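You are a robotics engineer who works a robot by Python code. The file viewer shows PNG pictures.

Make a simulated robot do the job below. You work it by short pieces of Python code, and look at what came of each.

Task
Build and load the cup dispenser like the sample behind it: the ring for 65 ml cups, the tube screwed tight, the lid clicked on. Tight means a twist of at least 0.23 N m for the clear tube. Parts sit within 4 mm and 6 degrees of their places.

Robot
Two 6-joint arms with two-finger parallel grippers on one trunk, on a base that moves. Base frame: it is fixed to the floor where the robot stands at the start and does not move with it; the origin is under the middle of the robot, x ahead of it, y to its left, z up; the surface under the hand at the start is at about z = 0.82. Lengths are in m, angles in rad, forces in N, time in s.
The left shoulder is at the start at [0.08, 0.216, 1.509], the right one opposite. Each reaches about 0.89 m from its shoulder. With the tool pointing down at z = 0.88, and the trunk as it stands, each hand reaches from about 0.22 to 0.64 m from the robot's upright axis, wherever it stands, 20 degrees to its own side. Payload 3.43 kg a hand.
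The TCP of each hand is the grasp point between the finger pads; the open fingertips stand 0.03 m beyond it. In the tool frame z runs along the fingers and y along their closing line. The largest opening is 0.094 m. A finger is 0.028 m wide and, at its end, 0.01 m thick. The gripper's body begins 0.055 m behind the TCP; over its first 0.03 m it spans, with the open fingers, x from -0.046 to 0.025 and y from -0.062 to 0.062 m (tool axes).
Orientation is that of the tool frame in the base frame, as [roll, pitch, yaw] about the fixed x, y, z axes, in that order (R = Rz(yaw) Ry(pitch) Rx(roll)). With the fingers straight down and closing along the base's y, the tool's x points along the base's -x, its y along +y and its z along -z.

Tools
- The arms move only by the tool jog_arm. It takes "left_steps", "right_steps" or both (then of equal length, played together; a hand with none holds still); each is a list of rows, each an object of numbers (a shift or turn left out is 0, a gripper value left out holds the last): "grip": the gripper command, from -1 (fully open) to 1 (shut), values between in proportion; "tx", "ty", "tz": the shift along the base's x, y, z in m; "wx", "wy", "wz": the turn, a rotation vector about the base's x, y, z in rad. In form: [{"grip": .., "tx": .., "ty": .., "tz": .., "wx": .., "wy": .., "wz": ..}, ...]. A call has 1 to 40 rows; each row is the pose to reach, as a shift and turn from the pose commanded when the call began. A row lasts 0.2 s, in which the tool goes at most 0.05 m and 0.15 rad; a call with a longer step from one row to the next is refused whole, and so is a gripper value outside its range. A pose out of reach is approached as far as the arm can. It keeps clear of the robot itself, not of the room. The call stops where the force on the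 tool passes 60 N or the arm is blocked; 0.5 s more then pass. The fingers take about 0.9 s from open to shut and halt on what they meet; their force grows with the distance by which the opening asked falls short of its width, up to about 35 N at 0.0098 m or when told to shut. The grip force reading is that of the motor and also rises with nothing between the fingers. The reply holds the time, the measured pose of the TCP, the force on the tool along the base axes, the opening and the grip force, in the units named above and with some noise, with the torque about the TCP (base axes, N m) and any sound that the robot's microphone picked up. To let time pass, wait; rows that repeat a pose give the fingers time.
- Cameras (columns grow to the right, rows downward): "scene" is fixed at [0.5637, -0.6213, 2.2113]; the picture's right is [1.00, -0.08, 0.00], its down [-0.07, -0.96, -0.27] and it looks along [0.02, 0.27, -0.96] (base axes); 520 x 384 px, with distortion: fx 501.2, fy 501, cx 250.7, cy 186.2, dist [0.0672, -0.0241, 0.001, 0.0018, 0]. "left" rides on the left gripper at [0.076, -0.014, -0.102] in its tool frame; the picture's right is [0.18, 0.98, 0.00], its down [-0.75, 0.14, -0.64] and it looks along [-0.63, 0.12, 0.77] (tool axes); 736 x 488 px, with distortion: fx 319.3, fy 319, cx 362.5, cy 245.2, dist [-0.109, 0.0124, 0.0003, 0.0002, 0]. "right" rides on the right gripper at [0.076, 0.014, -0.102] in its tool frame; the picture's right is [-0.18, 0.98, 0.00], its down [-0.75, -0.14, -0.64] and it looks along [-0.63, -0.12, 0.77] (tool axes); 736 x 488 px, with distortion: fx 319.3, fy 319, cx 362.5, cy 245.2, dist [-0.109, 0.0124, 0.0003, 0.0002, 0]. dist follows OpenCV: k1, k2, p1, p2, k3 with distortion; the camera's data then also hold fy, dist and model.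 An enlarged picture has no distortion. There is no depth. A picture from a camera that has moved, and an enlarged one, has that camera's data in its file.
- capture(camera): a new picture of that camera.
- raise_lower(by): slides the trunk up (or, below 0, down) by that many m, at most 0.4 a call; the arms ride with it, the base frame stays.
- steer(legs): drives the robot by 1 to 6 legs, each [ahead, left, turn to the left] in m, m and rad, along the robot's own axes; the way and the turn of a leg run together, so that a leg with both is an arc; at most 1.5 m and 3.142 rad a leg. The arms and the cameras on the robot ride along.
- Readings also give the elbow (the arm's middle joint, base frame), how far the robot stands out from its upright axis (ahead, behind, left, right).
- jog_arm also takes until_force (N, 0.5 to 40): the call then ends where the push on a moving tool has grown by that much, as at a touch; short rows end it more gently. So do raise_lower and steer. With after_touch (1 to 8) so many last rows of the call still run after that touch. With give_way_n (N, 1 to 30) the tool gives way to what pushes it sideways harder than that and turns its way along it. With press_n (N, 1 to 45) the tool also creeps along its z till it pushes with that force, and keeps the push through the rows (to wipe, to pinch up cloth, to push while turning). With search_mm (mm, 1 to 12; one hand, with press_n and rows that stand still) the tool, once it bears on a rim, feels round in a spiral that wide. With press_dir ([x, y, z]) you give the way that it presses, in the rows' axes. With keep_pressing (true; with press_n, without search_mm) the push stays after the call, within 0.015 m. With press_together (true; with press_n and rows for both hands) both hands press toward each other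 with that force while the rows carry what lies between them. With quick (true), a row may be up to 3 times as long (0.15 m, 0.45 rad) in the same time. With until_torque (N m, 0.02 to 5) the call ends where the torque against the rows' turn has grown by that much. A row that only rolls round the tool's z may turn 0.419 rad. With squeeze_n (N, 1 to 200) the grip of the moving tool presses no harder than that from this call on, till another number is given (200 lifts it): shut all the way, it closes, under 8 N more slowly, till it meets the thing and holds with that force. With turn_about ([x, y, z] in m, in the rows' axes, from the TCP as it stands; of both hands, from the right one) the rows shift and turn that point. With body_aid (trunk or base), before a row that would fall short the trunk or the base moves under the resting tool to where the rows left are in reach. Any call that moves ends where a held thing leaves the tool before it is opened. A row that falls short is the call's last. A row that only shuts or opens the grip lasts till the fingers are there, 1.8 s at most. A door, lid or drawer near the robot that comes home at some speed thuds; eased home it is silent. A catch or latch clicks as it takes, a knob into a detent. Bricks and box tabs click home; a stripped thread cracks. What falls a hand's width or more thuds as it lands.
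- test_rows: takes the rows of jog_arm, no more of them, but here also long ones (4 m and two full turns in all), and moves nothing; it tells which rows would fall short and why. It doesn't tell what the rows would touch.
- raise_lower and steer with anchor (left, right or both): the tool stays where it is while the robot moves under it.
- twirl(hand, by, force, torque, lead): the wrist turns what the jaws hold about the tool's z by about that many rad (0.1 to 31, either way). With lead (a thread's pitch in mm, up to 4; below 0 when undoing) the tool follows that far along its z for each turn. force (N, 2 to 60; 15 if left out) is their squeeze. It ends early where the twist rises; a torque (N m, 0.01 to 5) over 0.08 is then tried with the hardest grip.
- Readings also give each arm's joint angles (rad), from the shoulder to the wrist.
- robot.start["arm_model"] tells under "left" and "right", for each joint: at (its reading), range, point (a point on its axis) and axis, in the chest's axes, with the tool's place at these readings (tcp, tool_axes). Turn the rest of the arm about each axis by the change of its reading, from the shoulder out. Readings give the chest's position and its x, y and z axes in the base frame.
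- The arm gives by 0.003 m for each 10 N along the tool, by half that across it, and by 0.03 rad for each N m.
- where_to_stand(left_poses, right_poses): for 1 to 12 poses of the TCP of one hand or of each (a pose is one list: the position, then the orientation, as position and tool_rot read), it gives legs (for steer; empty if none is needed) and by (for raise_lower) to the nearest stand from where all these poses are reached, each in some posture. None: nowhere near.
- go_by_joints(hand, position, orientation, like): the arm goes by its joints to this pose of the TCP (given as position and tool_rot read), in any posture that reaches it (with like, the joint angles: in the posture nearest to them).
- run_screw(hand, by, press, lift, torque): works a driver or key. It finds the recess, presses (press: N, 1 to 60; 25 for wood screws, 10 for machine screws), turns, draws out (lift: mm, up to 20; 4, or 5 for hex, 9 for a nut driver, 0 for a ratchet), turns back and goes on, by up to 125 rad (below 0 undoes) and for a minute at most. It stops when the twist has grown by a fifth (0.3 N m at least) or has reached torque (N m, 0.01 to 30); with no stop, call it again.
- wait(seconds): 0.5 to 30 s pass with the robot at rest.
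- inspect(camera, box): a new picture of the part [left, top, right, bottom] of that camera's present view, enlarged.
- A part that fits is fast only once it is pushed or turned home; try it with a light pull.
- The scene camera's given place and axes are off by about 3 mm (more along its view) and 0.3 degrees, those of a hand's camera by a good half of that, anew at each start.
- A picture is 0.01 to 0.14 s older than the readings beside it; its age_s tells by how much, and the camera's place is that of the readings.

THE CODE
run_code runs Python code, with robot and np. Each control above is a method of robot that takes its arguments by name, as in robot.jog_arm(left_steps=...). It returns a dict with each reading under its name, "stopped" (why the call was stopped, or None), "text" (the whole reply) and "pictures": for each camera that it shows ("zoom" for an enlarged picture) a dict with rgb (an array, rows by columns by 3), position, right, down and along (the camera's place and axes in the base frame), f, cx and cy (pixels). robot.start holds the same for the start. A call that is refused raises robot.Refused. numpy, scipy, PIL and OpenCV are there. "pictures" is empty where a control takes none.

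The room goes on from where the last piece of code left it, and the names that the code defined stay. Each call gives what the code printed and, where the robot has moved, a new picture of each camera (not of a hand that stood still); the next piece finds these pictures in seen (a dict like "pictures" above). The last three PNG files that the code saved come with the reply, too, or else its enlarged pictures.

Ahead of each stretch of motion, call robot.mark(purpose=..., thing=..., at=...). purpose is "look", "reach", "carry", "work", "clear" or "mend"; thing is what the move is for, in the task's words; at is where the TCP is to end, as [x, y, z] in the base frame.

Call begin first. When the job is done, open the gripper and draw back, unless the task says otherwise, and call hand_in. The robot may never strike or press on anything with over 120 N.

Request:
begin()

```text
The code runs in /workdir/runs/start0.
clock: 0.0
left_position: [0.523, 0.1214, 1.0003]
left_tool_rot: [3.141, -0.001, 3.141]
left_contact_force: [-0.2, 0.4, -0.9]
left_torque: [-0.02, 0.04, 0.02]
left_opening: 0.0941
left_grasp_force: 0.1
left_joint angles: [-0.208, 0.274, 0.0, 1.522, 0.0, -1.798, 0.208]
left_elbow: [0.2104, 0.1858, 1.1685]
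right_position: [0.5349, -0.2748, 1.0762]
right_tool_rot: [3.14, 0.004, 3.14]
right_contact_force: [-0.7, 0.8, -0.5]
right_torque: [-0.03, -0.03, 0.01]
right_opening: 0.0941
right_grasp_force: 0.0
right_joint angles: [0.127, 0.339, 0.0, 1.676, 0.0, -2.011, -0.127]
right_elbow: [0.2313, -0.2328, 1.1785]
trunk travel left (down, up): [-0.84, 0.0]
robot x, y, heading: [-0.0009, 0.0008, 0.003]
stands out: [0.581, 0.361, 0.305, 0.336]
chest position: [-0.0001, -0.0, 1.5091]
chest axes: [[1.0, 0.0, -0.0002], [0.0, 1.0, 0.0], [0.0002, 0.0, 1.0]]
at 0 s; pictures: scene, right, left
```

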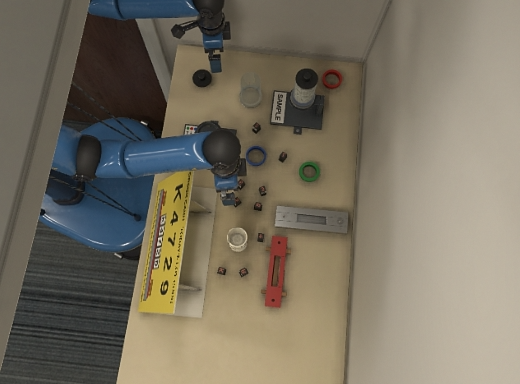

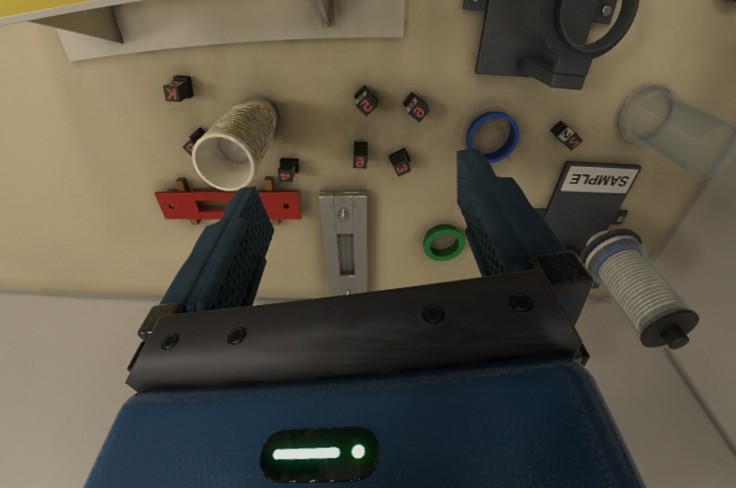

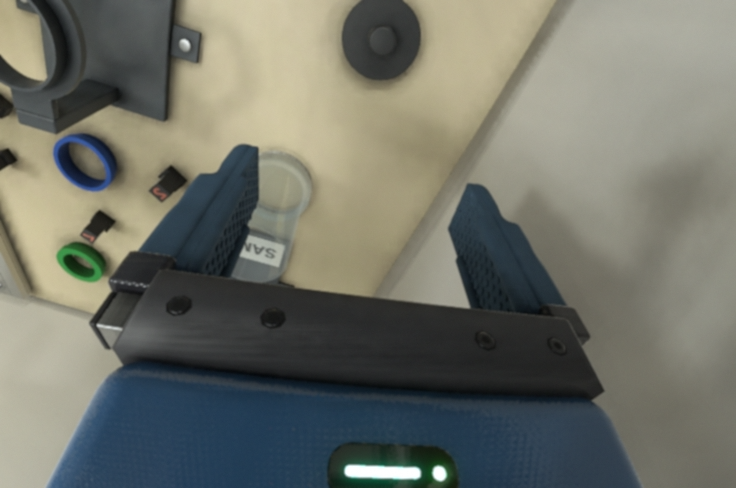

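```python
print(robot.start.keys())
print(robot.start['text'])
for k,v in robot.start['pictures'].items():
    print(k,{a:b for a,b in v.items() if a!='rgb'})
r=robot.inspect(camera='scene',box=[170,50,360,190])
print(r['text'])
print({a:b for a,b in r['pictures']['zoom'].items() if a!='rgb'}, r['pictures']['zoom']['rgb'].shape)
r=robot.inspect(camera='scene',box=[260,55,350,140])
r=robot.inspect(camera='scene',box=[170,170,360,320])
```

```text
dict_keys(['stopped', 'text', 'clock', 'left_position', 'left_tool_rot', 'left_contact_force', 'left_torque', 'left_opening', 'left_grasp_force', 'left_joint angles', 'left_elbow', 'right_position', 'right_tool_rot', 'right_contact_force', 'right_torque', 'right_opening', 'right_grasp_force', 'right_joint angles', 'right_elbow', 'trunk travel left (down, up)', 'robot x, y, heading', 'stands out', 'chest position', 'chest axes', 'pictures', 'arm_model'])
clock: 0.0
left_position: [0.523, 0.1214, 1.0003]
left_tool_rot: [3.141, -0.001, 3.141]
left_contact_force: [-0.2, 0.4, -0.9]
left_torque: [-0.02, 0.04, 0.02]
left_opening: 0.0941
left_grasp_force: 0.1
left_joint angles: [-0.208, 0.274, 0.0, 1.522, 0.0, -1.798, 0.208]
left_elbow: [0.2104, 0.1858, 1.1685]
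right_position: [0.5349, -0.2748, 1.0762]
right_tool_rot: [3.14, 0.004, 3.14]
right_contact_force: [-0.7, 0.8, -0.5]
right_torque: [-0.03, -0.03, 0.01]
right_opening: 0.0941
right_grasp_force: 0.0
right_joint angles: [0.127, 0.339, 0.0, 1.676, 0.0, -2.011, -0.127]
right_elbow: [0.2313, -0.2328, 1.1785]
trunk travel left (down, up): [-0.84, 0.0]
robot x, y, heading: [-0.0009, 0.0008, 0.003]
stands out: [0.581, 0.361, 0.305, 0.336]
chest position: [-0.0001, -0.0, 1.5091]
chest axes: [[1.0, 0.0, -0.0002], [0.0, 1.0, 0.0], [0.0002, 0.0, 1.0]]
scene {'position': array([ 0.5637, -0.6213,  2.2113]), 'right': array([ 0.9971, -0.0767,  0.    ]), 'down': array([-0.0738, -0.9593, -0.2727]), 'along': array([ 0.0209,  0.2719, -0.9621]), 'f': 501.2, 'cx': 250.7, 'cy': 186.2, 'fy': 501.0, 'dist': array([ 0.0672, -0.0241,  0.001 ,  0.0018,  0.    ]), 'model': 'radial', 'age_s': 0.088}
right {'position': array([ 0.4592, -0.2588,  1.1775]), 'right': array([1.828e-01, 9.832e-01, 8.000e-04]), 'down': array([ 0.7508, -0.1401,  0.6454]), 'along': array([ 0.6347, -0.1173, -0.7638]), 'f': 319.3, 'cx': 362.5, 'cy': 245.2, 'fy': 319.0, 'dist': array([-0.109 ,  0.0124,  0.0003,  0.0002,  0.    ]), 'model': 'radial', 'age_s': 0.09}
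left {'position': array([0.4456, 0.1081, 1.1023]), 'right': array([-1.842e-01,  9.829e-01,  2.000e-04]), 'down': array([0.7548, 0.1413, 0.6406]), 'along': array([ 0.6296,  0.1181, -0.7678]), 'f': 319.3, 'cx': 362.5, 'cy': 245.2, 'fy': 319.0, 'dist': array([-0.109 ,  0.0124,  0.0003,  0.0002,  0.    ]), 'model': 'radial', 'age_s': 0.082}
2.75 times; it has an f, cx and cy of its own
{'position': array([ 0.5637, -0.6213,  2.2113]), 'right': array([ 0.9971, -0.0767,  0.    ]), 'down': array([-0.0738, -0.9593, -0.2727]), 'along': array([ 0.0209,  0.2719, -0.9621]), 'f': 1376.2, 'cx': 221.2, 'cy': 373.6, 'age_s': 0.088} (385, 520, 3)
at 0 s; pictures: 002_zoom.png, 003_zoom.png, 004_zoom.png
```

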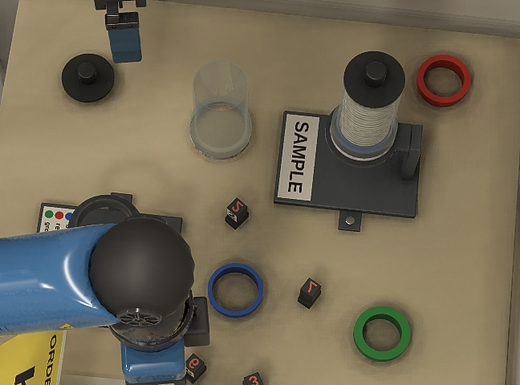

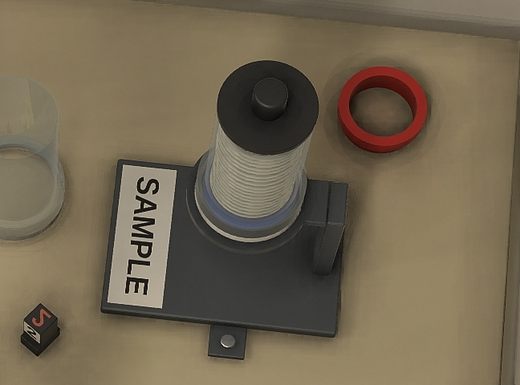

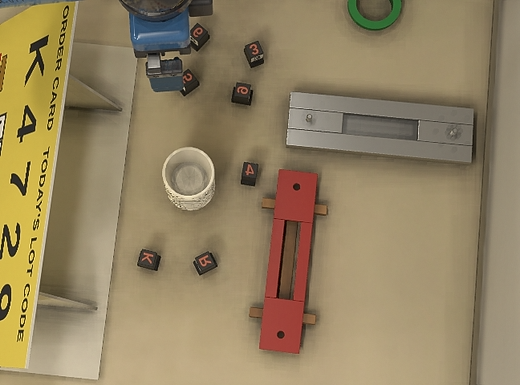

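```python
r=robot.inspect(camera='right',box=[440,0,736,200])
r=robot.inspect(camera='right',box=[530,170,736,360])
r=robot.inspect(camera='left',box=[0,0,300,200])
```

```text
at 0 s; pictures: 005_zoom.png, 006_zoom.png, 007_zoom.png
```

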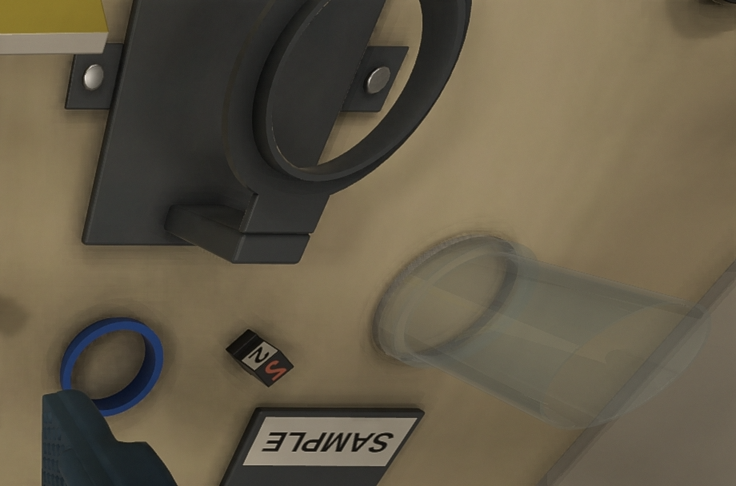

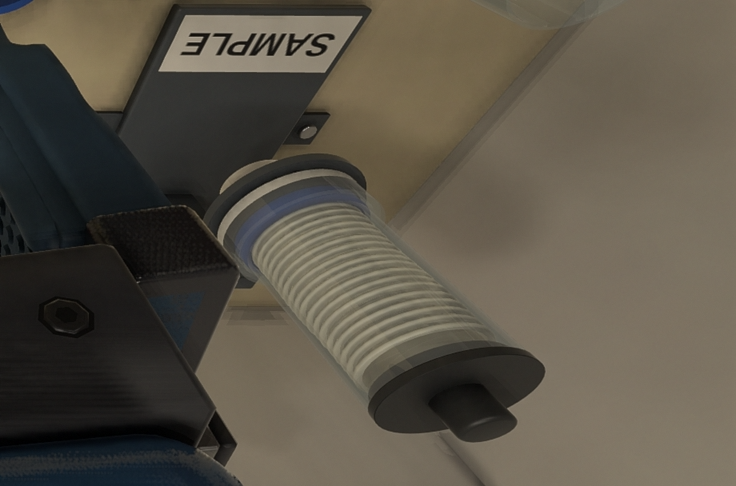

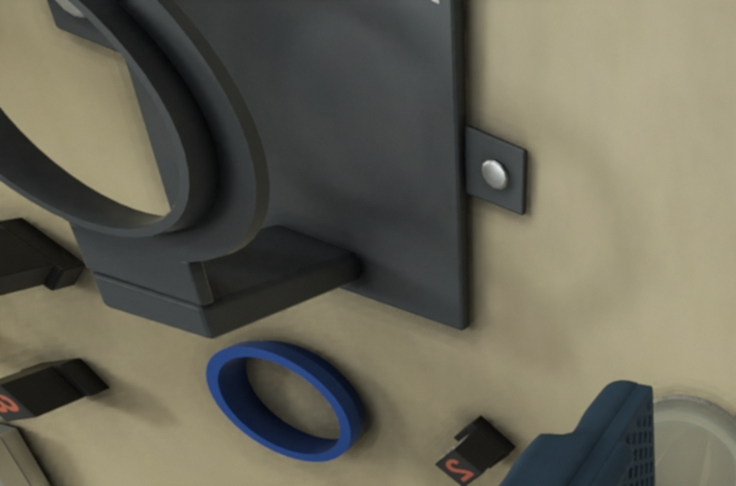

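```python
r=robot.inspect(camera='right',box=[150,70,330,230])
r=robot.inspect(camera='left',box=[200,0,480,290])
r=robot.inspect(camera='scene',box=[175,110,245,160])
```

```text
at 0 s; pictures: 008_zoom.png, 009_zoom.png, 010_zoom.png
```

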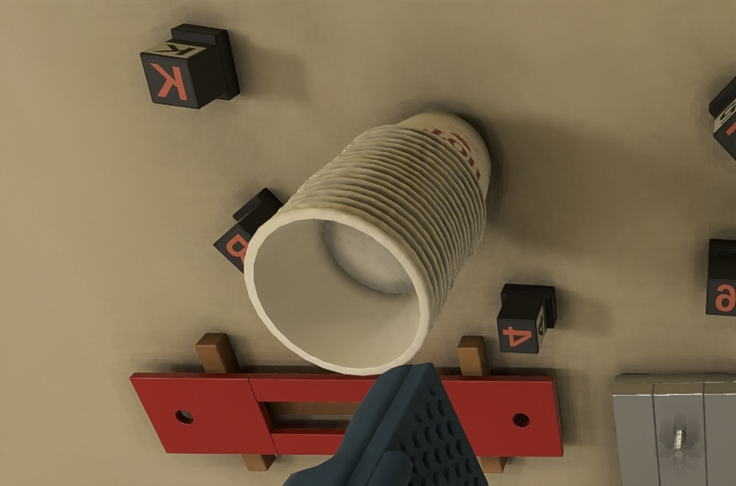

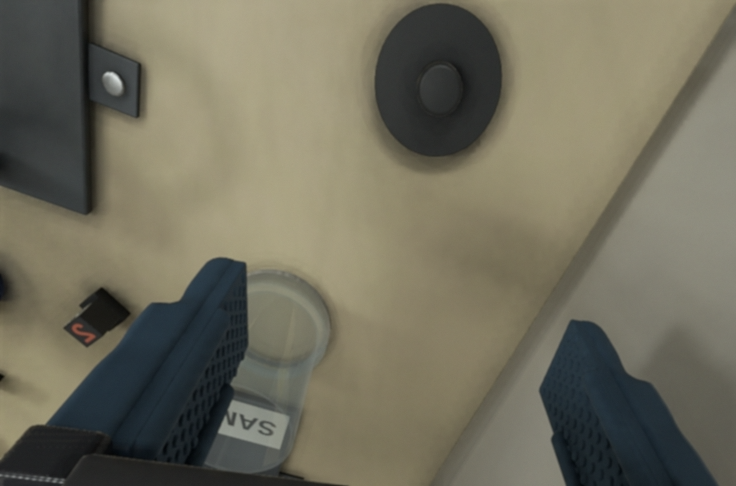

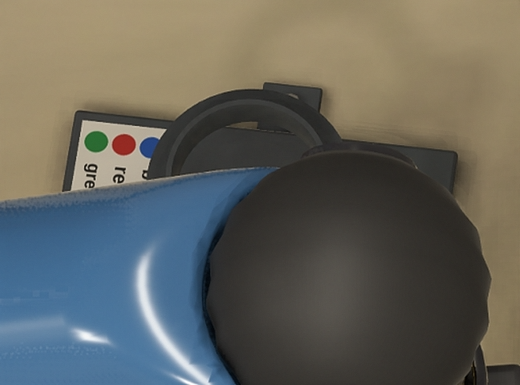

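```python
import cv2, numpy as np
from PIL import Image, ImageDraw
from scipy.spatial.transform import Rotation as Rot
from scipy.optimize import least_squares
np.set_printoptions(precision=4,suppress=True)
def Kmat(p): return np.array([[p['f'],0,p['cx']],[0,p.get('fy',p['f']),p['cy']],[0,0,1.]])
def ray(p,u,v):
    d=p.get('dist',None)
    if d is not None:
        xy=cv2.undistortPointsIter(np.array([[[u,v]]],float),Kmat(p),np.array(d,float),None,None,(cv2.TERM_CRITERIA_COUNT|cv2.TERM_CRITERIA_EPS,100,1e-10))[0,0]
    else:
        xy=[(u-p['cx'])/p['f'],(v-p['cy'])/p.get('fy',p['f'])]
    r=xy[0]*np.array(p['right'])+xy[1]*np.array(p['down'])+np.array(p['along'])
    return np.array(p['position']),r/np.linalg.norm(r)
def onz(p,u,v,z):
    o,r=ray(p,u,v); return o+r*(z-o[2])/r[2]
def proj(p,P):
    P=np.atleast_2d(P)-np.array(p['position'])
    c=np.stack([P@p['right'],P@p['down'],P@p['along']],1)
    d=p.get('dist',None)
    return cv2.projectPoints(c,np.zeros(3),np.zeros(3),Kmat(p),np.array(d,float) if d is not None else np.zeros(5))[0][:,0]
def tri(*obs):
    A=np.zeros((3,3));b=np.zeros(3);rs=[]
    for p,u,v in obs:
        o,r=ray(p,u,v);M=np.eye(3)-np.outer(r,r);A+=M;b+=M@o;rs.append((o,M))
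    X=np.linalg.solve(A,b)
    return X,[round(float(np.linalg.norm(M@(X-o))),4) for o,M in rs]
def circ(c,r,n=90):
    t=np.linspace(0,2*np.pi,n);return np.stack([c[0]+r*np.cos(t),c[1]+r*np.sin(t),c[2]+0*t],1)
def fitcirc(obs,x0,fix={}):
    # obs: list of (pic,[(u,v),..]); horizontal circle x,y,z,r
    free=[i for i in range(4) if i not in fix]
    def full(x):
        X=np.array(x0,float);X[free]=x
        for k,v in fix.items():X[k]=v
        return X
    def res(x):
        X=full(x);o=[]
        for p,pts in obs:
            for u,v in pts:
                q=onz(p,u,v,X[2]);o.append(np.hypot(*(q[:2]-X[:2]))-X[3])
        return np.array(o)
    s=least_squares(res,np.array(x0,float)[free])
    return full(s.x),float(np.sqrt(np.mean(s.fun**2)))
Z={}
def zoom(name,cam,box):
    r=robot.inspect(camera=cam,box=box);Z[name]=r['pictures']['zoom'];return Z[name]
def show(p,fn,circles=[],pts=[],scale=1,gain=1):
    im=Image.fromarray(np.clip(p['rgb'].astype(float)*gain,0,255).astype(np.uint8))
    if scale!=1: im=im.resize((int(im.width*scale),int(im.height*scale)),Image.BICUBIC)
    d=ImageDraw.Draw(im)
    cols=['red','lime','cyan','magenta','yellow','orange']
    for i,c in enumerate(circles):
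        for u,v in proj(p,circ(c[:3],c[3],60)):
            u=(u+.5)*scale-.5;v=(v+.5)*scale-.5
            d.ellipse([u-.8,v-.8,u+.8,v+.8],fill=cols[i%6])
    for q in pts:
        u,v=proj(p,q)[0];u=(u+.5)*scale-.5;v=(v+.5)*scale-.5
        d.line([u-5,v,u+5,v],fill='red');d.line([u,v-5,u,v+5],fill='red')
    im.save(fn)
S0=robot.start['pictures']
zoom('s_tube','scene',[215,55,295,115]);zoom('s_lid','scene',[165,50,245,110]);zoom('s_cup','scene',[200,210,280,270])
```

```text
at 0 s; pictures: 011_zoom.png, 012_zoom.png, 013_zoom.png
```

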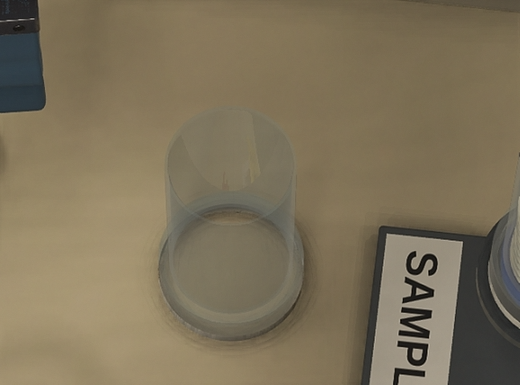

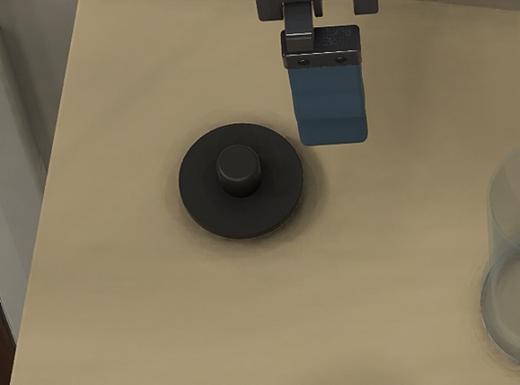

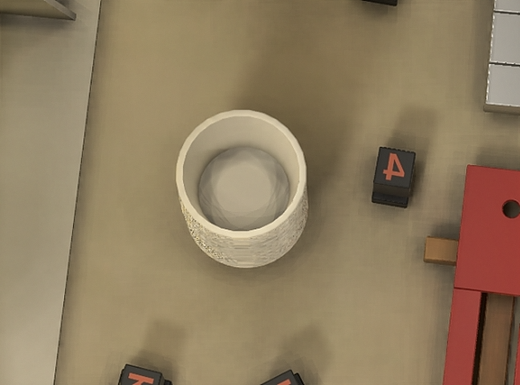

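```python
zoom('s_rings','scene',[240,135,325,195]);zoom('r_blue','right',[440,90,560,170]);zoom('l_blue','left',[30,120,150,200])
```

```text
at 0 s; pictures: 014_zoom.png, 015_zoom.png, 016_zoom.png
```

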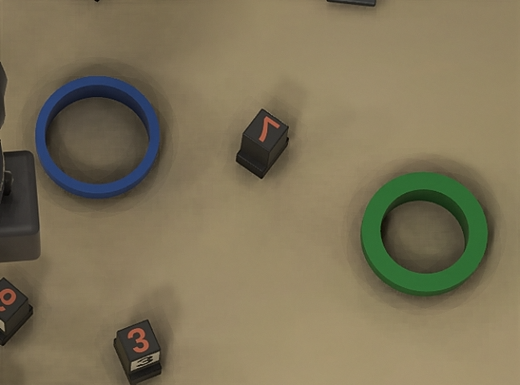

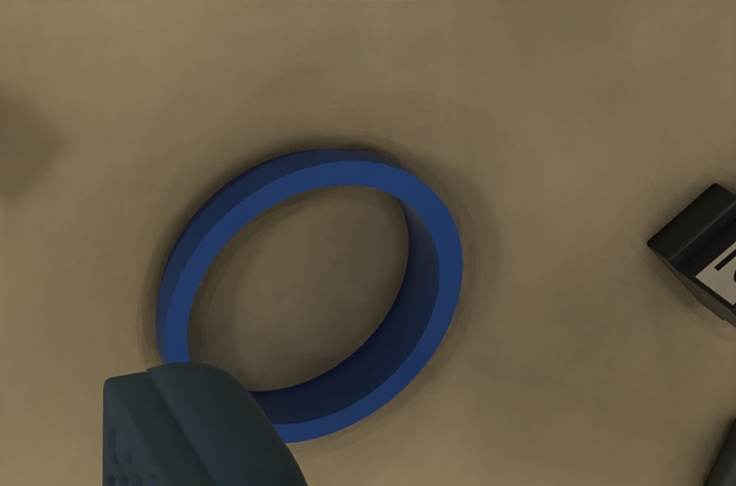

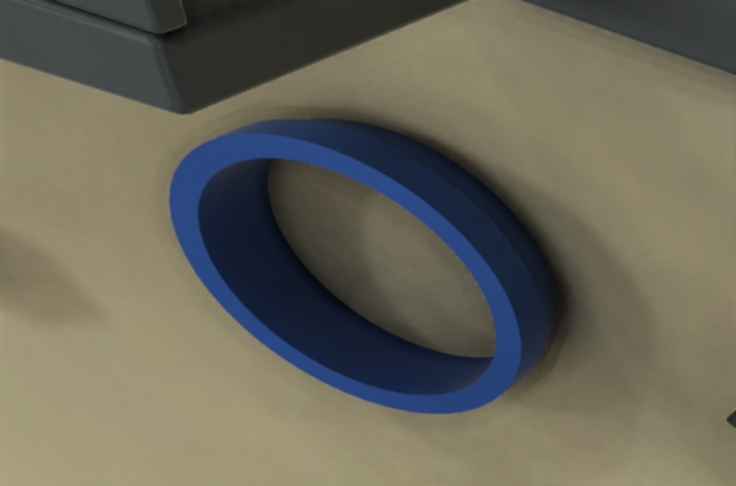

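```python
print(fitcirc([(Z['s_rings'],[(97,76),(35,135),(159,134),(97,194),(53,93),(141,93)]),
 (Z['r_blue'],[(347,161),(463,262),(290,442),(164,345),(225,213),(410,383),(430,190)]),
 (Z['l_blue'],[(170,200),(255,133),(521,343),(440,413),(260,337),(420,200)])],[0.6,-0.15,0.835,0.028]))
print('inner',fitcirc([(Z['s_rings'],[(97,84),(45,135),(149,134),(97,185)]),
 (Z['r_blue'],[(347,185),(440,268),(290,424),(188,335)]),
 (Z['l_blue'],[(198,212),(268,158),(497,338),(430,396)])],[0.6,-0.15,0.835,0.024]))
zoom('r_neck','right',[520,0,660,93]);zoom('l_neck','left',[0,0,180,140]);zoom('r_samp','right',[570,215,720,355])
```

```text
(array([ 0.6157, -0.1399,  0.8359,  0.0293]), 0.0011471426829310026)
inner (array([ 0.6155, -0.1402,  0.8364,  0.025 ]), 0.001063324358464357)
at 0 s; pictures: 017_zoom.png, 018_zoom.png, 019_zoom.png
```

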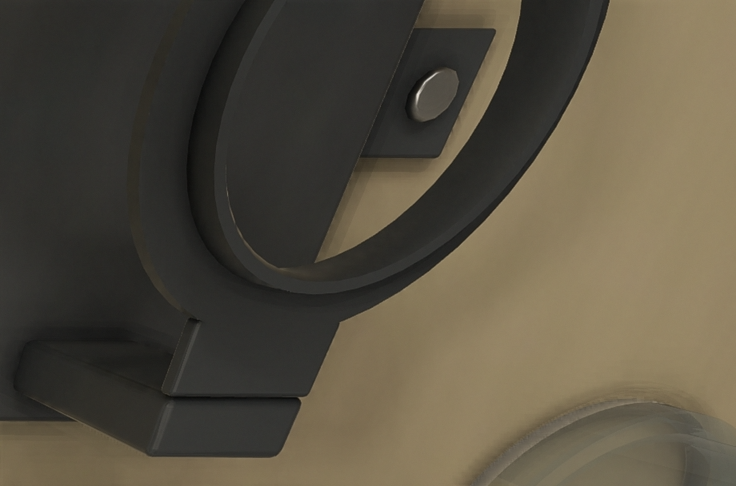

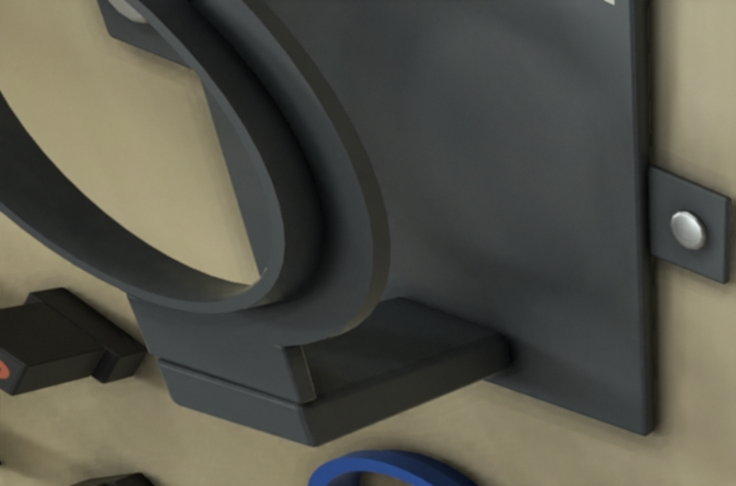

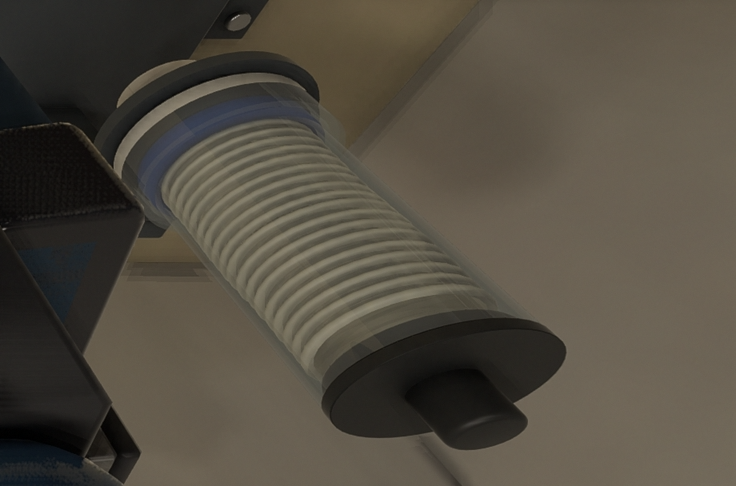

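```python
zoom('s_neck','scene',[175,110,245,160])
zoom('r_tube','right',[600,70,736,190])
zoom('l_lid','left',[320,0,440,90])
zoom('r_cup','right',[170,85,300,200])
print('neck top outer',fitcirc([(Z['r_neck'],[(213,180),(240,65),(225,240),(310,293),(420,260),(560,120)]),
 (Z['l_neck'],[(284,240),(260,150),(200,60),(215,311),(100,281),(0,212)]),
 (Z['s_neck'],[(245,89),(190,105),(155,150),(310,110),(338,145)])],[0.5,-0.1,0.92,0.03]))
print('neck top inner',fitcirc([(Z['r_neck'],[(224,180),(250,70),(237,235),(310,280),(420,247)]),
 (Z['l_neck'],[(272,240),(248,150),(190,62),(215,302),(100,273)]),
 (Z['s_neck'],[(245,99),(195,113),(165,152)])],[0.5,-0.1,0.92,0.03]))
```

```text
neck top outer (array([ 0.4854, -0.0897,  0.9162,  0.0321]), 0.0016538887543313659)
neck top inner (array([ 0.4854, -0.0905,  0.916 ,  0.0296]), 0.001082427205305276)
at 0 s; pictures: 021_zoom.png, 022_zoom.png, 023_zoom.png
```

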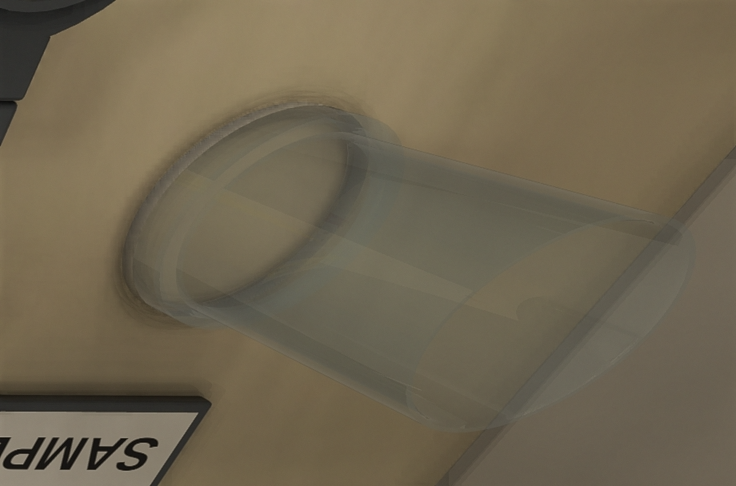

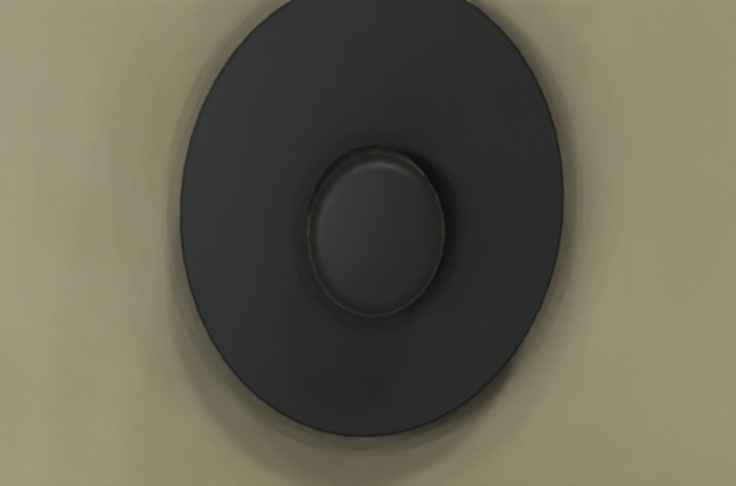

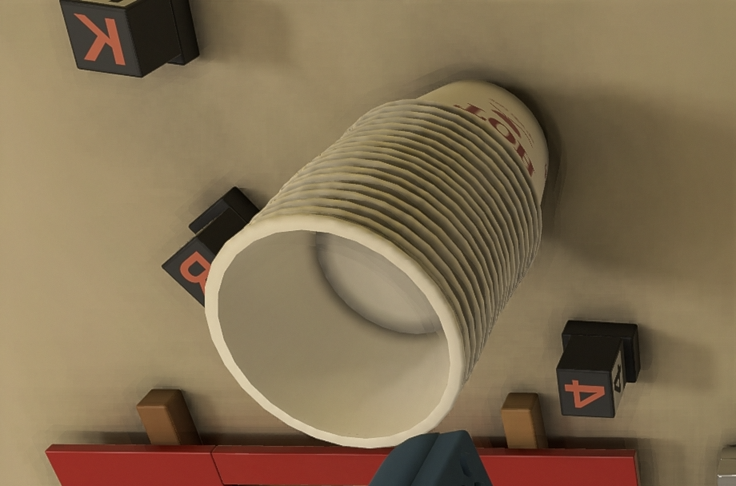

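```python
print('tube top',fitcirc([(Z['s_tube'],[(166,165),(296,165),(231,107),(231,224)]),(Z['r_tube'],[(695,260),(650,218),(407,390),(460,431),(500,283),(620,360)])],[0.6,0.05,0.94,0.03]))
print('tube bottom',fitcirc([(Z['s_tube'],[(159,275),(304,275),(231,340)]),(Z['r_tube'],[(122,265),(310,99),(190,150),(160,312)])],[0.6,0.05,0.82,0.035]))
print('lid',fitcirc([(Z['s_lid'],[(180,180),(303,180),(241,123),(241,236)]),(Z['l_lid'],[(181,215),(563,195),(365,436),(292,0),(470,0)])],[0.46,0.1,0.83,0.03]))
print('knob',fitcirc([(Z['s_lid'],[(217,164),(260,164),(238,144),(238,183)]),(Z['l_lid'],[(307,232),(444,230),(375,147),(375,316)])],[0.46,0.1,0.85,0.01]))
print('cup top',fitcirc([(Z['s_cup'],[(177,174),(307,174),(242,110),(242,238)]),(Z['r_cup'],[(205,305),(300,215),(466,360),(375,447),(410,265),(255,400)])],[0.55,-0.38,0.94,0.025]))
print('sample lid',fitcirc([(Z['r_samp'],[(565,350),(490,319),(330,412),(380,437),(400,345)])],[0.75,0,1.04,0.031],fix={3:0.031}))
zoom('s_samp','scene',[260,55,350,140])
print('sample lid',fitcirc([(Z['r_samp'],[(565,350),(490,319),(330,412),(380,437),(400,345)]),(Z['s_samp'],[(217,107),(319,107),(268,60),(268,154)])],[0.75,0,1.04,0.031]))
print('green',fitcirc([(Z['s_rings'],[(361,231),(488,231),(424,171),(424,291)])],[0.75,-0.2,.836,0.03],fix={2:.836}))
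print('green in',fitcirc([(Z['s_rings'],[(381,231),(467,231),(424,189),(424,273)])],[0.75,-0.2,.836,0.03],fix={2:.836}))
print('red',fitcirc([(Z['s_samp'],[(338,107),(428,107),(383,66),(383,149)])],[0.85,0.1,.836,0.03],fix={2:.836}))
print('red in',fitcirc([(Z['s_samp'],[(348,107),(418,107),(383,75),(383,138)])],[0.85,0.1,.836,0.03],fix={2:.836}))
for k in ['left','right']:
    print(robot.start['arm_model'][k])
```

```text
tube top (array([0.6148, 0.0491, 0.9293, 0.0279]), 0.0008963001421946858)
tube bottom (array([0.6147, 0.0496, 0.8224, 0.0343]), 0.0002575609357748678)
lid (array([0.4709, 0.1277, 0.8188, 0.0302]), 0.0007995460025615477)
knob (array([0.471 , 0.1277, 0.8339, 0.0104]), 0.0006050975810422326)
cup top (array([ 0.5484, -0.393 ,  0.9389,  0.0259]), 0.0013443669018084598)
sample lid (array([ 0.4803, -0.2361,  1.1775,  0.031 ]), 1.539985853748149e-15)
sample lid (array([ 0.7585, -0.0009,  1.0162,  0.0303]), 0.0011445515125701924)
green (array([ 0.7649, -0.2008,  0.836 ,  0.0297]), 0.00013377886790256856)
green in (array([ 0.7647, -0.2008,  0.836 ,  0.0204]), 0.0002462613943790857)
red (array([0.865 , 0.0856, 0.836 , 0.0304]), 0.00031957570410649143)
red in (array([0.8651, 0.0863, 0.836 , 0.0233]), 3.808693836629335e-05)
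{'at': [-0.20735, 0.27489, 0.0, 1.5221, 0.0, -1.79699, 0.20717], 'range': [[-1.8675, 1.8675], [-1.15192, 2.16421], [0.0, 0.0], [0.03491, 2.56563], [-2.86234, 2.86234], [-2.00713, 2.00713], [-3.00197, 3.00197]], 'point': [[0.0796, 0.2157, 0.1021], [0.0796, 0.2157, 0.0002], [0.1085, 0.2096, -0.1044], [0.2108, 0.1881, -0.3385], [0.3159, 0.166, -0.3518], [0.5218, 0.1227, -0.3033], [0.5218, 0.1227, -0.3733]], 'axis': [[-0.0002, 0.0, 1.0], [-0.2058, -0.9786, 0.0], [0.0, 0.0, 0.0], [-0.2058, -0.9786, 0.0], [-0.9536, 0.2005, -0.2245], [-0.2058, -0.9786, -0.0001], [-0.0002, 0.0, 1.0]], 'slides': [False, False, False, False, False, False, False], 'tcp': [0.5218, 0.1227, -0.5083], 'tool_axes': [[-1.0, 0.0, -0.0002], [0.0, 1.0, 0.0], [0.0002, 0.0, -1.0]]}
{'at': [0.12706, 0.3379, 0.0, 1.67587, 0.0, -2.0101, -0.12706], 'range': [[-1.8675, 1.8675], [-1.15192, 2.16421], [0.0, 0.0], [0.03491, 2.56563], [-2.86234, 2.86234], [-2.00713, 2.00713], [-3.00197, 3.00197]], 'point': [[0.0796, -0.2156, 0.1021], [0.0796, -0.2156, 0.0002], [0.1154, -0.2202, -0.1023], [0.2335, -0.2352, -0.3294], [0.3403, -0.2489, -0.3193], [0.5338, -0.2736, -0.2266], [0.5341, -0.2736, -0.2966]], 'axis': [[0.0002, 0.0, -1.0], [-0.1267, -0.9919, 0.0], [0.0, 0.0, 0.0], [-0.1267, -0.9919, 0.0], [0.8961, -0.1145, 0.4289], [-0.1267, -0.9919, 0.0], [0.004, -0.0006, -1.0]], 'slides': [False, False, False, False, False, False, False], 'tcp': [0.5347, -0.2737, -0.4316], 'tool_axes': [[-1.0, 0.0001, -0.004], [0.0001, 1.0, -0.0006], [0.004, -0.0006, -1.0]]}
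at 0 s; pictures: 024_zoom.png
```

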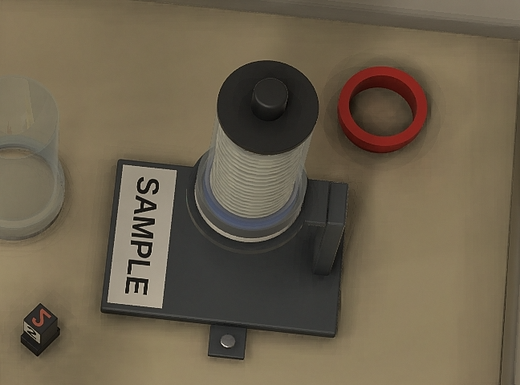

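```python
zoom('s_sign','scene',[160,150,260,225]);zoom('r_sign','right',[380,0,520,93]);zoom('s_lhand','scene',[160,0,260,75])
```

```text
at 0 s; pictures: 025_zoom.png, 026_zoom.png, 027_zoom.png
```

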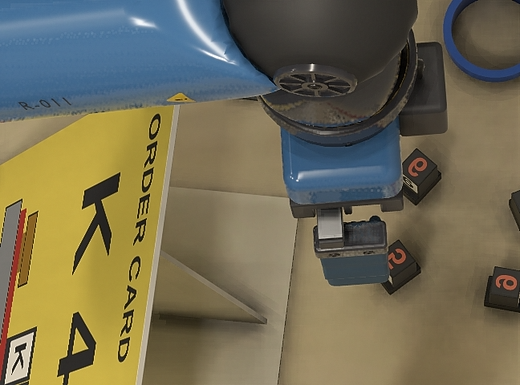

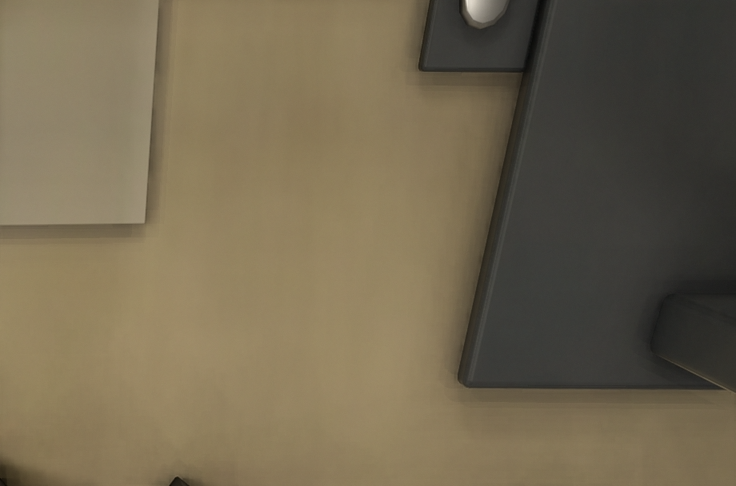

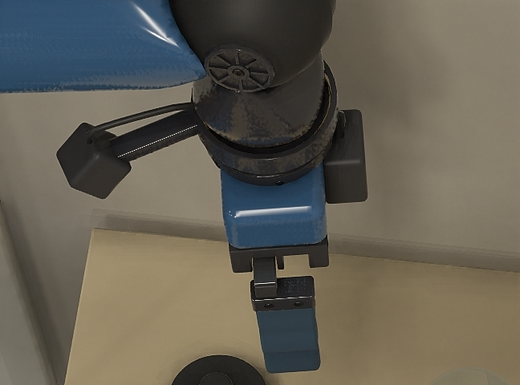

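```python
zoom('r_a','right',[440,0,736,200])
p=Z['s_sign'];o,r1=ray(p,174,103);_,r2=ray(p,136,384);n=np.cross(r1,r2)
for pic,uv in [(Z['r_a'],(108,33)),(Z['r_a'],(0,33)),(S0['right'],(0,20)),(S0['right'],(100,8))]:
    oo,rr=ray(pic,*uv);t=(o-oo)@n/(rr@n);print('sign top',oo+t*rr)
print('foot corner',tri((Z['s_sign'],297,197),(Z['r_sign'],146,223)))
for nm,uv in dict(S=(256,128),b7=(283,157),b3=(263,190),b9=(240,183),b2=(237,201),b6=(258,206),b4=(260,237),R=(244,272),K=(222,271)).items():
    print(nm,onz(S0['scene'],*uv,0.835))
print('post corner',tri((Z['r_neck'],277,456),(Z['l_neck'],314,445)), tri((Z['r_neck'],149,456),(Z['l_neck'],177,404)))
print('plate corner',tri((Z['r_sign'],468,385),(Z['r_a'],84,243)))
print('screw',tri((Z['r_neck'],436,95),(Z['l_neck'],688,230)))
R0=np.diag([-1.,1,-1])
def Rdown(yaw,tilt=0,taz=None):
    # tool down, turned by yaw; tilt = fingers lean toward azimuth yaw
    return (Rot.from_euler('z',yaw)*Rot.from_euler('y',-tilt)).as_matrix()@R0
def pose(p,R): return list(map(float,p))+list(map(float,Rot.from_matrix(R).as_euler('xyz')))
print(Rdown(0,0.4)[:,2])
print(robot.where_to_stand(right_poses=[pose([0.6156,-0.14,0.858],Rdown(1.0))])['text'])
print(robot.where_to_stand(left_poses=[pose([0.6148,0.049,0.915],Rdown(1.0))])['text'])
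print(robot.where_to_stand(right_poses=[pose([0.548,-0.393,0.95],Rdown(0,0.45)),pose([0.485,-0.09,1.17],Rdown(0.3,0.45))])['text'])
print(robot.test_rows(right_steps=[dict(tx=0.08,ty=0.135,tz=-0.12,wz=1.0),dict(tx=0.08,ty=0.135,tz=-0.218,wz=1.0)])['text'])
print(robot.test_rows(left_steps=[dict(tx=0.092,ty=-0.072,tz=0,wz=1.0),dict(tx=0.092,ty=-0.072,tz=-0.085,wz=1.0)])['text'])
```

```text
sign top [ 0.4599 -0.229   1.0809]
sign top [ 0.4575 -0.2418  1.0797]
sign top [ 0.4386 -0.3545  1.0862]
sign top [ 0.4471 -0.3159  1.0973]
foot corner (array([ 0.4993, -0.2277,  0.8274]), [0.0022, 0.0022])
S [ 0.6228 -0.0556  0.835 ]
b7 [ 0.6937 -0.1517  0.835 ]
b3 [ 0.6277 -0.2462  0.835 ]
b9 [ 0.5638 -0.2205  0.835 ]
b2 [ 0.5516 -0.2728  0.835 ]
b6 [ 0.6097 -0.2918  0.835 ]
b4 [ 0.608  -0.3803  0.835 ]
R [ 0.5568 -0.4725  0.835 ]
K [ 0.4974 -0.4652  0.835 ]
post corner (array([ 0.5494, -0.0887,  0.9044]), [0.0016, 0.0016]) (array([ 0.5443, -0.1164,  0.9048]), [0.0015, 0.0015])
plate corner (array([ 0.4592, -0.2588,  1.1775]), [0.0, 0.0])
screw (array([ 0.4995, -0.0242,  0.8247]), [0.0021, 0.0021])
[ 0.3894  0.     -0.9211]
legs: [[0.075, 0.0, 0.0]]
by: -0.2
legs: [[0.075, -0.075, 0.0]]
by: -0.1
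legs: [[0.075, 0.0, 0.0]]
by: 0.0
right hand would fall short: row 2 (row 2: the arm is stretched; short by 0.024 m and 0.0 rad; the last pose is in reach with the trunk moved by -0.15 m; with body_aid the robot looks for a place from which the rows are in reach)
every row is in reach
at 0 s; pictures: scene, 028_zoom.png
```

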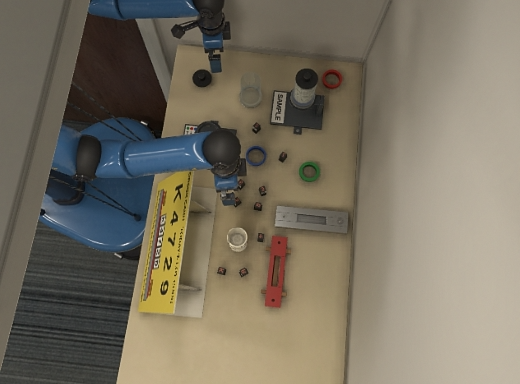

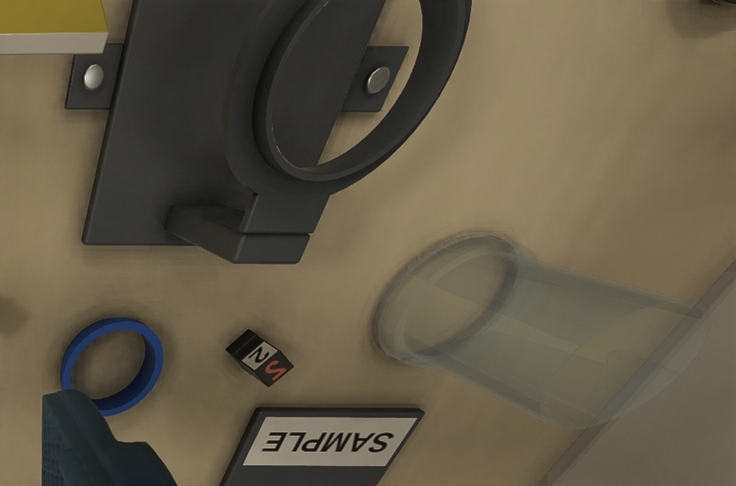

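```python
zoom('r_sampb','right',[565,215,665,285]);zoom('l_tube','left',[230,135,340,300])
show(Z['r_sampb'],'a.png',gain=1.8);show(Z['l_tube'],'b.png',gain=1.2)
zoom('r_tubeb','right',[605,70,705,160]);show(Z['r_tubeb'],'c.png',gain=1.8)
print(tri((Z['s_sign'],176,90),(Z['r_a'],108,33)))
```

```text
(array([ 0.4582, -0.2358,  1.0764]), [0.008, 0.008])
at 0 s; pictures: a.png, b.png, c.png
```

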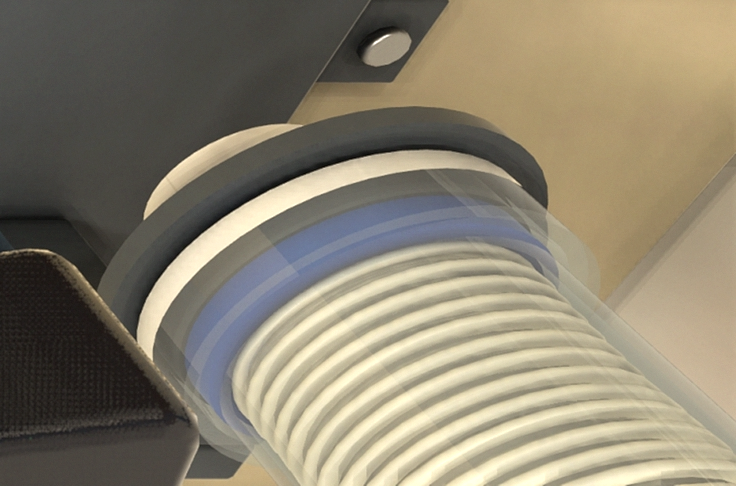

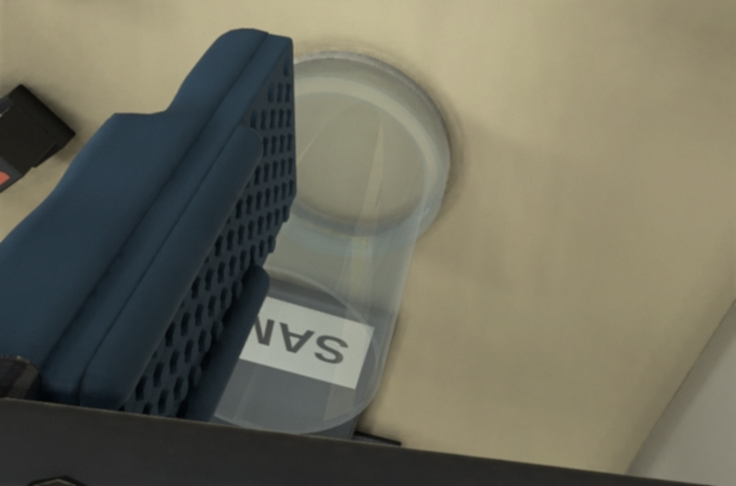

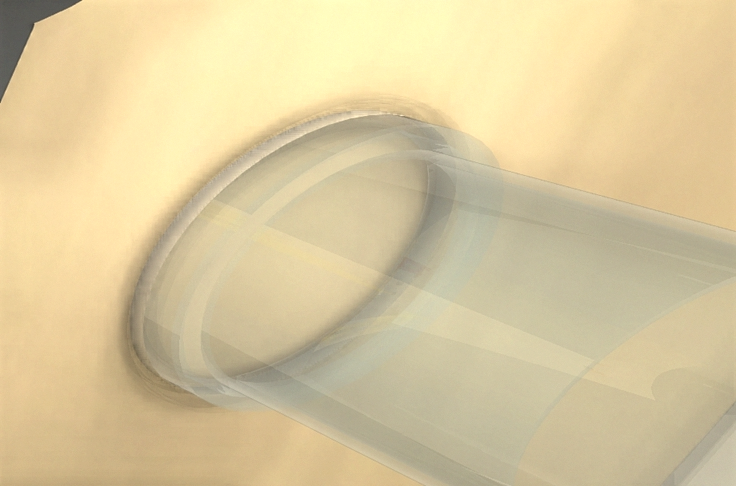

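```python
for i in range(4):
    r=robot.capture(camera='right')
    print(list(r.keys()) if i==0 else '', r.get('right_position'),r['pictures']['right']['position'],r['pictures']['right']['along'],r.get('clock'))
print(r['text'])
```

```text
['stopped', 'text', 'taken', 'pictures'] None [ 0.4592 -0.2588  1.1775] [ 0.6347 -0.1173 -0.7638] None
 None [ 0.4592 -0.2588  1.1775] [ 0.6347 -0.1173 -0.7638] None
 None [ 0.4592 -0.2588  1.1775] [ 0.6347 -0.1173 -0.7638] None
 None [ 0.4592 -0.2588  1.1775] [ 0.6347 -0.1173 -0.7638] None
taken
at 0 s; pictures: none, as the robot has not moved
```

```python
from scipy.interpolate import CubicSpline, PchipInterpolator
CMD={'left':[np.array([0.5225,0.1218,1.0005]),R0.copy()],'right':[np.array([0.5348,-0.2743,1.0766]),Rot.from_euler('y',-0.004).as_matrix()@R0]}
def meas(r,h): return np.array(r[h+'_position']),Rot.from_euler('xyz',r[h+'_tool_rot']).as_matrix()
print(meas(robot.start,'right')[1],CMD['right'][1])
def g_of(w): return float(np.clip(1-2*w/0.094,-1,1))
def plan(h,wps,n=None,grip=None,v=0.04,w=0.13,g0=0.0,g1=1.0,gstart=None):
    """wps: list of (pos,R or None); smooth rows from the commanded pose through the waypoints"""
    p0,Ra=CMD[h];P=[np.zeros(6)];Rl=Ra
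    for p,R in wps:
        if R is None:R=Rl
        Rl=R
        P.append(np.r_[np.array(p,float)-p0,Rot.from_matrix(R@Ra.T).as_rotvec()])
    P=np.array(P);d=np.diff(P,axis=0)
    seg=np.maximum(np.maximum(np.linalg.norm(d[:,:3],axis=1)/v,np.linalg.norm(d[:,3:],axis=1)/w),1e-3)
    s=np.r_[0,np.cumsum(seg)];f=PchipInterpolator(s,P) if len(P)>2 else (lambda t:np.outer(t/s[-1],P[-1]))
    N=n or max(2,int(np.ceil(s[-1]*1.25)))
    while True:
        t=np.arange(1,N+1)/N;a=0.22
        e=np.where(t<a,t*t/(2*a),np.where(t>1-a,(1-a)-(1-t)**2/(2*a),t-a/2))/(1-a)
        X=f(e*s[-1]);D=np.diff(np.vstack([np.zeros(6),X]),axis=0)
        if np.linalg.norm(D[:,:3],axis=1).max()<0.049 and np.linalg.norm(D[:,3:],axis=1).max()<0.147:break
        N+=1
    rows=[dict(zip(['tx','ty','tz','wx','wy','wz'],map(float,x))) for x in X]
    if grip is not None:
        for i,rw in enumerate(rows):
            if i/N>=g0: rw['grip']=grip
    return rows
def commit(h,rows):
    l=rows[-1];CMD[h][0]=CMD[h][0]+np.array([l.get(k,0) for k in('tx','ty','tz')])
    CMD[h][1]=Rot.from_rotvec([l.get(k,0) for k in('wx','wy','wz')]).as_matrix()@CMD[h][1]
def brief(r):
    print('t',r['clock'],'stopped',r['stopped'])
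    for h in('left','right'):
        print(h,r[h+'_position'],r[h+'_tool_rot'],'F',r[h+'_contact_force'],'T',r[h+'_torque'],'open',r[h+'_opening'],r[h+'_grasp_force'],'cmd',CMD[h][0],'q',r[h+'_joint angles'])
    print('chest',r['chest position'],'base',r['robot x, y, heading'])
    for l in r['text'].split('\n'):
        if not any(l.startswith(k) for k in('clock','left_','right_','trunk travel','robot x','stands out','chest')):print('  >',l)
def jog(left=None,right=None,**kw):
    a={}
    if left:a['left_steps']=left
    if right:a['right_steps']=right
    r=robot.jog_arm(**a,**kw)
    for h,rows in(('left',left),('right',right)):
        if rows:
            if r['stopped']: CMD[h]=list(meas(r,h))
            else: commit(h,rows)
    brief(r);return r
CMD['right'][1]=meas(robot.start,'right')[1]
rows=plan('right',[([0.6156,-0.140,0.99],R0)],grip=g_of(0.08))
print(len(rows),robot.test_rows(right_steps=rows)['text'])
robot.mark(purpose='reach',thing='ring for 65 ml cups',at=[0.6156,-0.140,0.853])
r=jog(right=rows)
P1=r['pictures'];print(P1.keys())
zoom('legend','scene',[175,115,235,175])
```

```text
[[-1.      0.0016  0.004 ]
 [ 0.0016  1.      0.0016]
 [-0.004   0.0016 -1.    ]] [[-1.     0.     0.004]
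 [ 0.     1.     0.   ]
 [-0.004  0.    -1.   ]]
6 every row is in reach
t 1.7 stopped None
left [0.5233, 0.1215, 0.9999] [3.141, -0.001, 3.141] F [-0.4, 0.1, -0.1] T [0.0, -0.03, 0.01] open 0.0941 0.0 cmd [0.5225 0.1218 1.0005] q [-0.208, 0.276, 0.0, 1.52, 0.0, -1.796, 0.208]
right [0.6163, -0.1368, 0.9899] [3.142, 0.002, 3.14] F [-0.3, -0.5, 0.3] T [-0.03, 0.04, -0.01] open 0.0799 0.1 cmd [ 0.6156 -0.14    0.99  ] q [-0.147, 0.555, 0.0, 1.051, -0.002, -1.604, 0.147]
chest [-0.0001, 0.0001, 1.5091] base [-0.0009, 0.0008, 0.003]
  > right joints allow a turn about the tool's z of: [2.793, -3.142]
dict_keys([])
at 2 s; pictures: scene, right, 044_zoom.png
```

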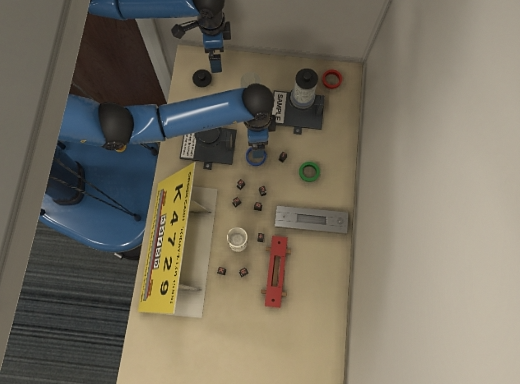

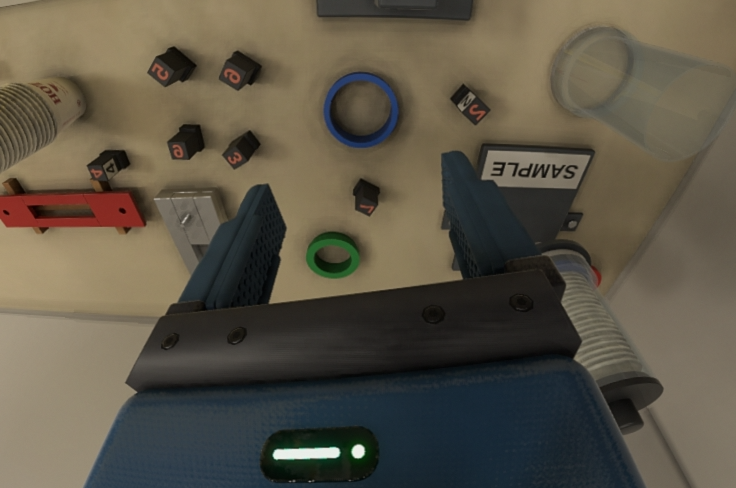

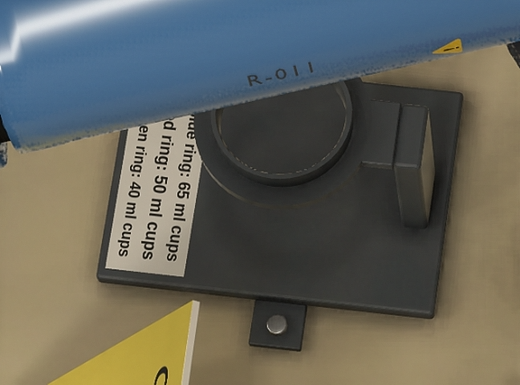

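```python
print({k:v for k,v in seen['right'].items() if k!='rgb'})
print(tri((Z['legend'],193,300),(Z['r_a'],108,33)))
zoom('r_blue2','right',[302,70,422,150])
def edgefit(p,c,pol=0,band=6,chan=None,arc=None,n=120,minmag=4):
    """edge points near the projected circle c (x,y,z,r): strongest radial gradient"""
    from scipy.ndimage import map_coordinates,gaussian_filter
    im=p['rgb'].astype(float);g=im.mean(2) if chan is None else im@np.array(chan,float)
    g=gaussian_filter(g,1.0)
    t=np.linspace(0,2*np.pi,n,endpoint=False) if arc is None else np.radians(np.linspace(arc[0],arc[1],n))
    out=[]
    for a in t:
        f=lambda r,a:proj(p,[c[0]+r*np.cos(a),c[1]+r*np.sin(a),c[2]])[0]
        q=f(c[3],a);tg=f(c[3],a+.01)-f(c[3],a-.01);nr=np.array([tg[1],-tg[0]]);nr/=np.linalg.norm(nr)
        if nr@(f(c[3]+.001,a)-q)<0:nr=-nr
        s=np.arange(-band,band+.01,.25);xy=q+s[:,None]*nr
        if xy.min()<1 or xy[:,0].max()>g.shape[1]-2 or xy[:,1].max()>g.shape[0]-2:continue
        v=map_coordinates(g,[xy[:,1],xy[:,0]],order=1);d=np.gradient(v,.25)
        d=np.abs(d) if pol==0 else d*pol
        i=np.argmax(d)
        if d[i]>minmag and 0<i<len(s)-1:out.append(tuple(xy[i]))
    return out
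show(Z['r_blue2'],'a.png',circles=[[0.6156,-0.140,0.836,0.0293]],gain=1.5)
```

```text
{'position': array([ 0.5401, -0.1226,  1.0916]), 'right': array([ 0.1841,  0.9829, -0.0028]), 'down': array([ 0.7527, -0.1391,  0.6435]), 'along': array([ 0.6321, -0.1206, -0.7654]), 'f': 319.3, 'cx': 362.5, 'cy': 245.2, 'fy': 319.0, 'dist': array([-0.109 ,  0.0124,  0.0003,  0.0002,  0.    ]), 'model': 'radial', 'age_s': 0.09}
(array([ 0.4596, -0.2281,  1.0746]), [0.0011, 0.0011])
at 2 s; pictures: a.png
```

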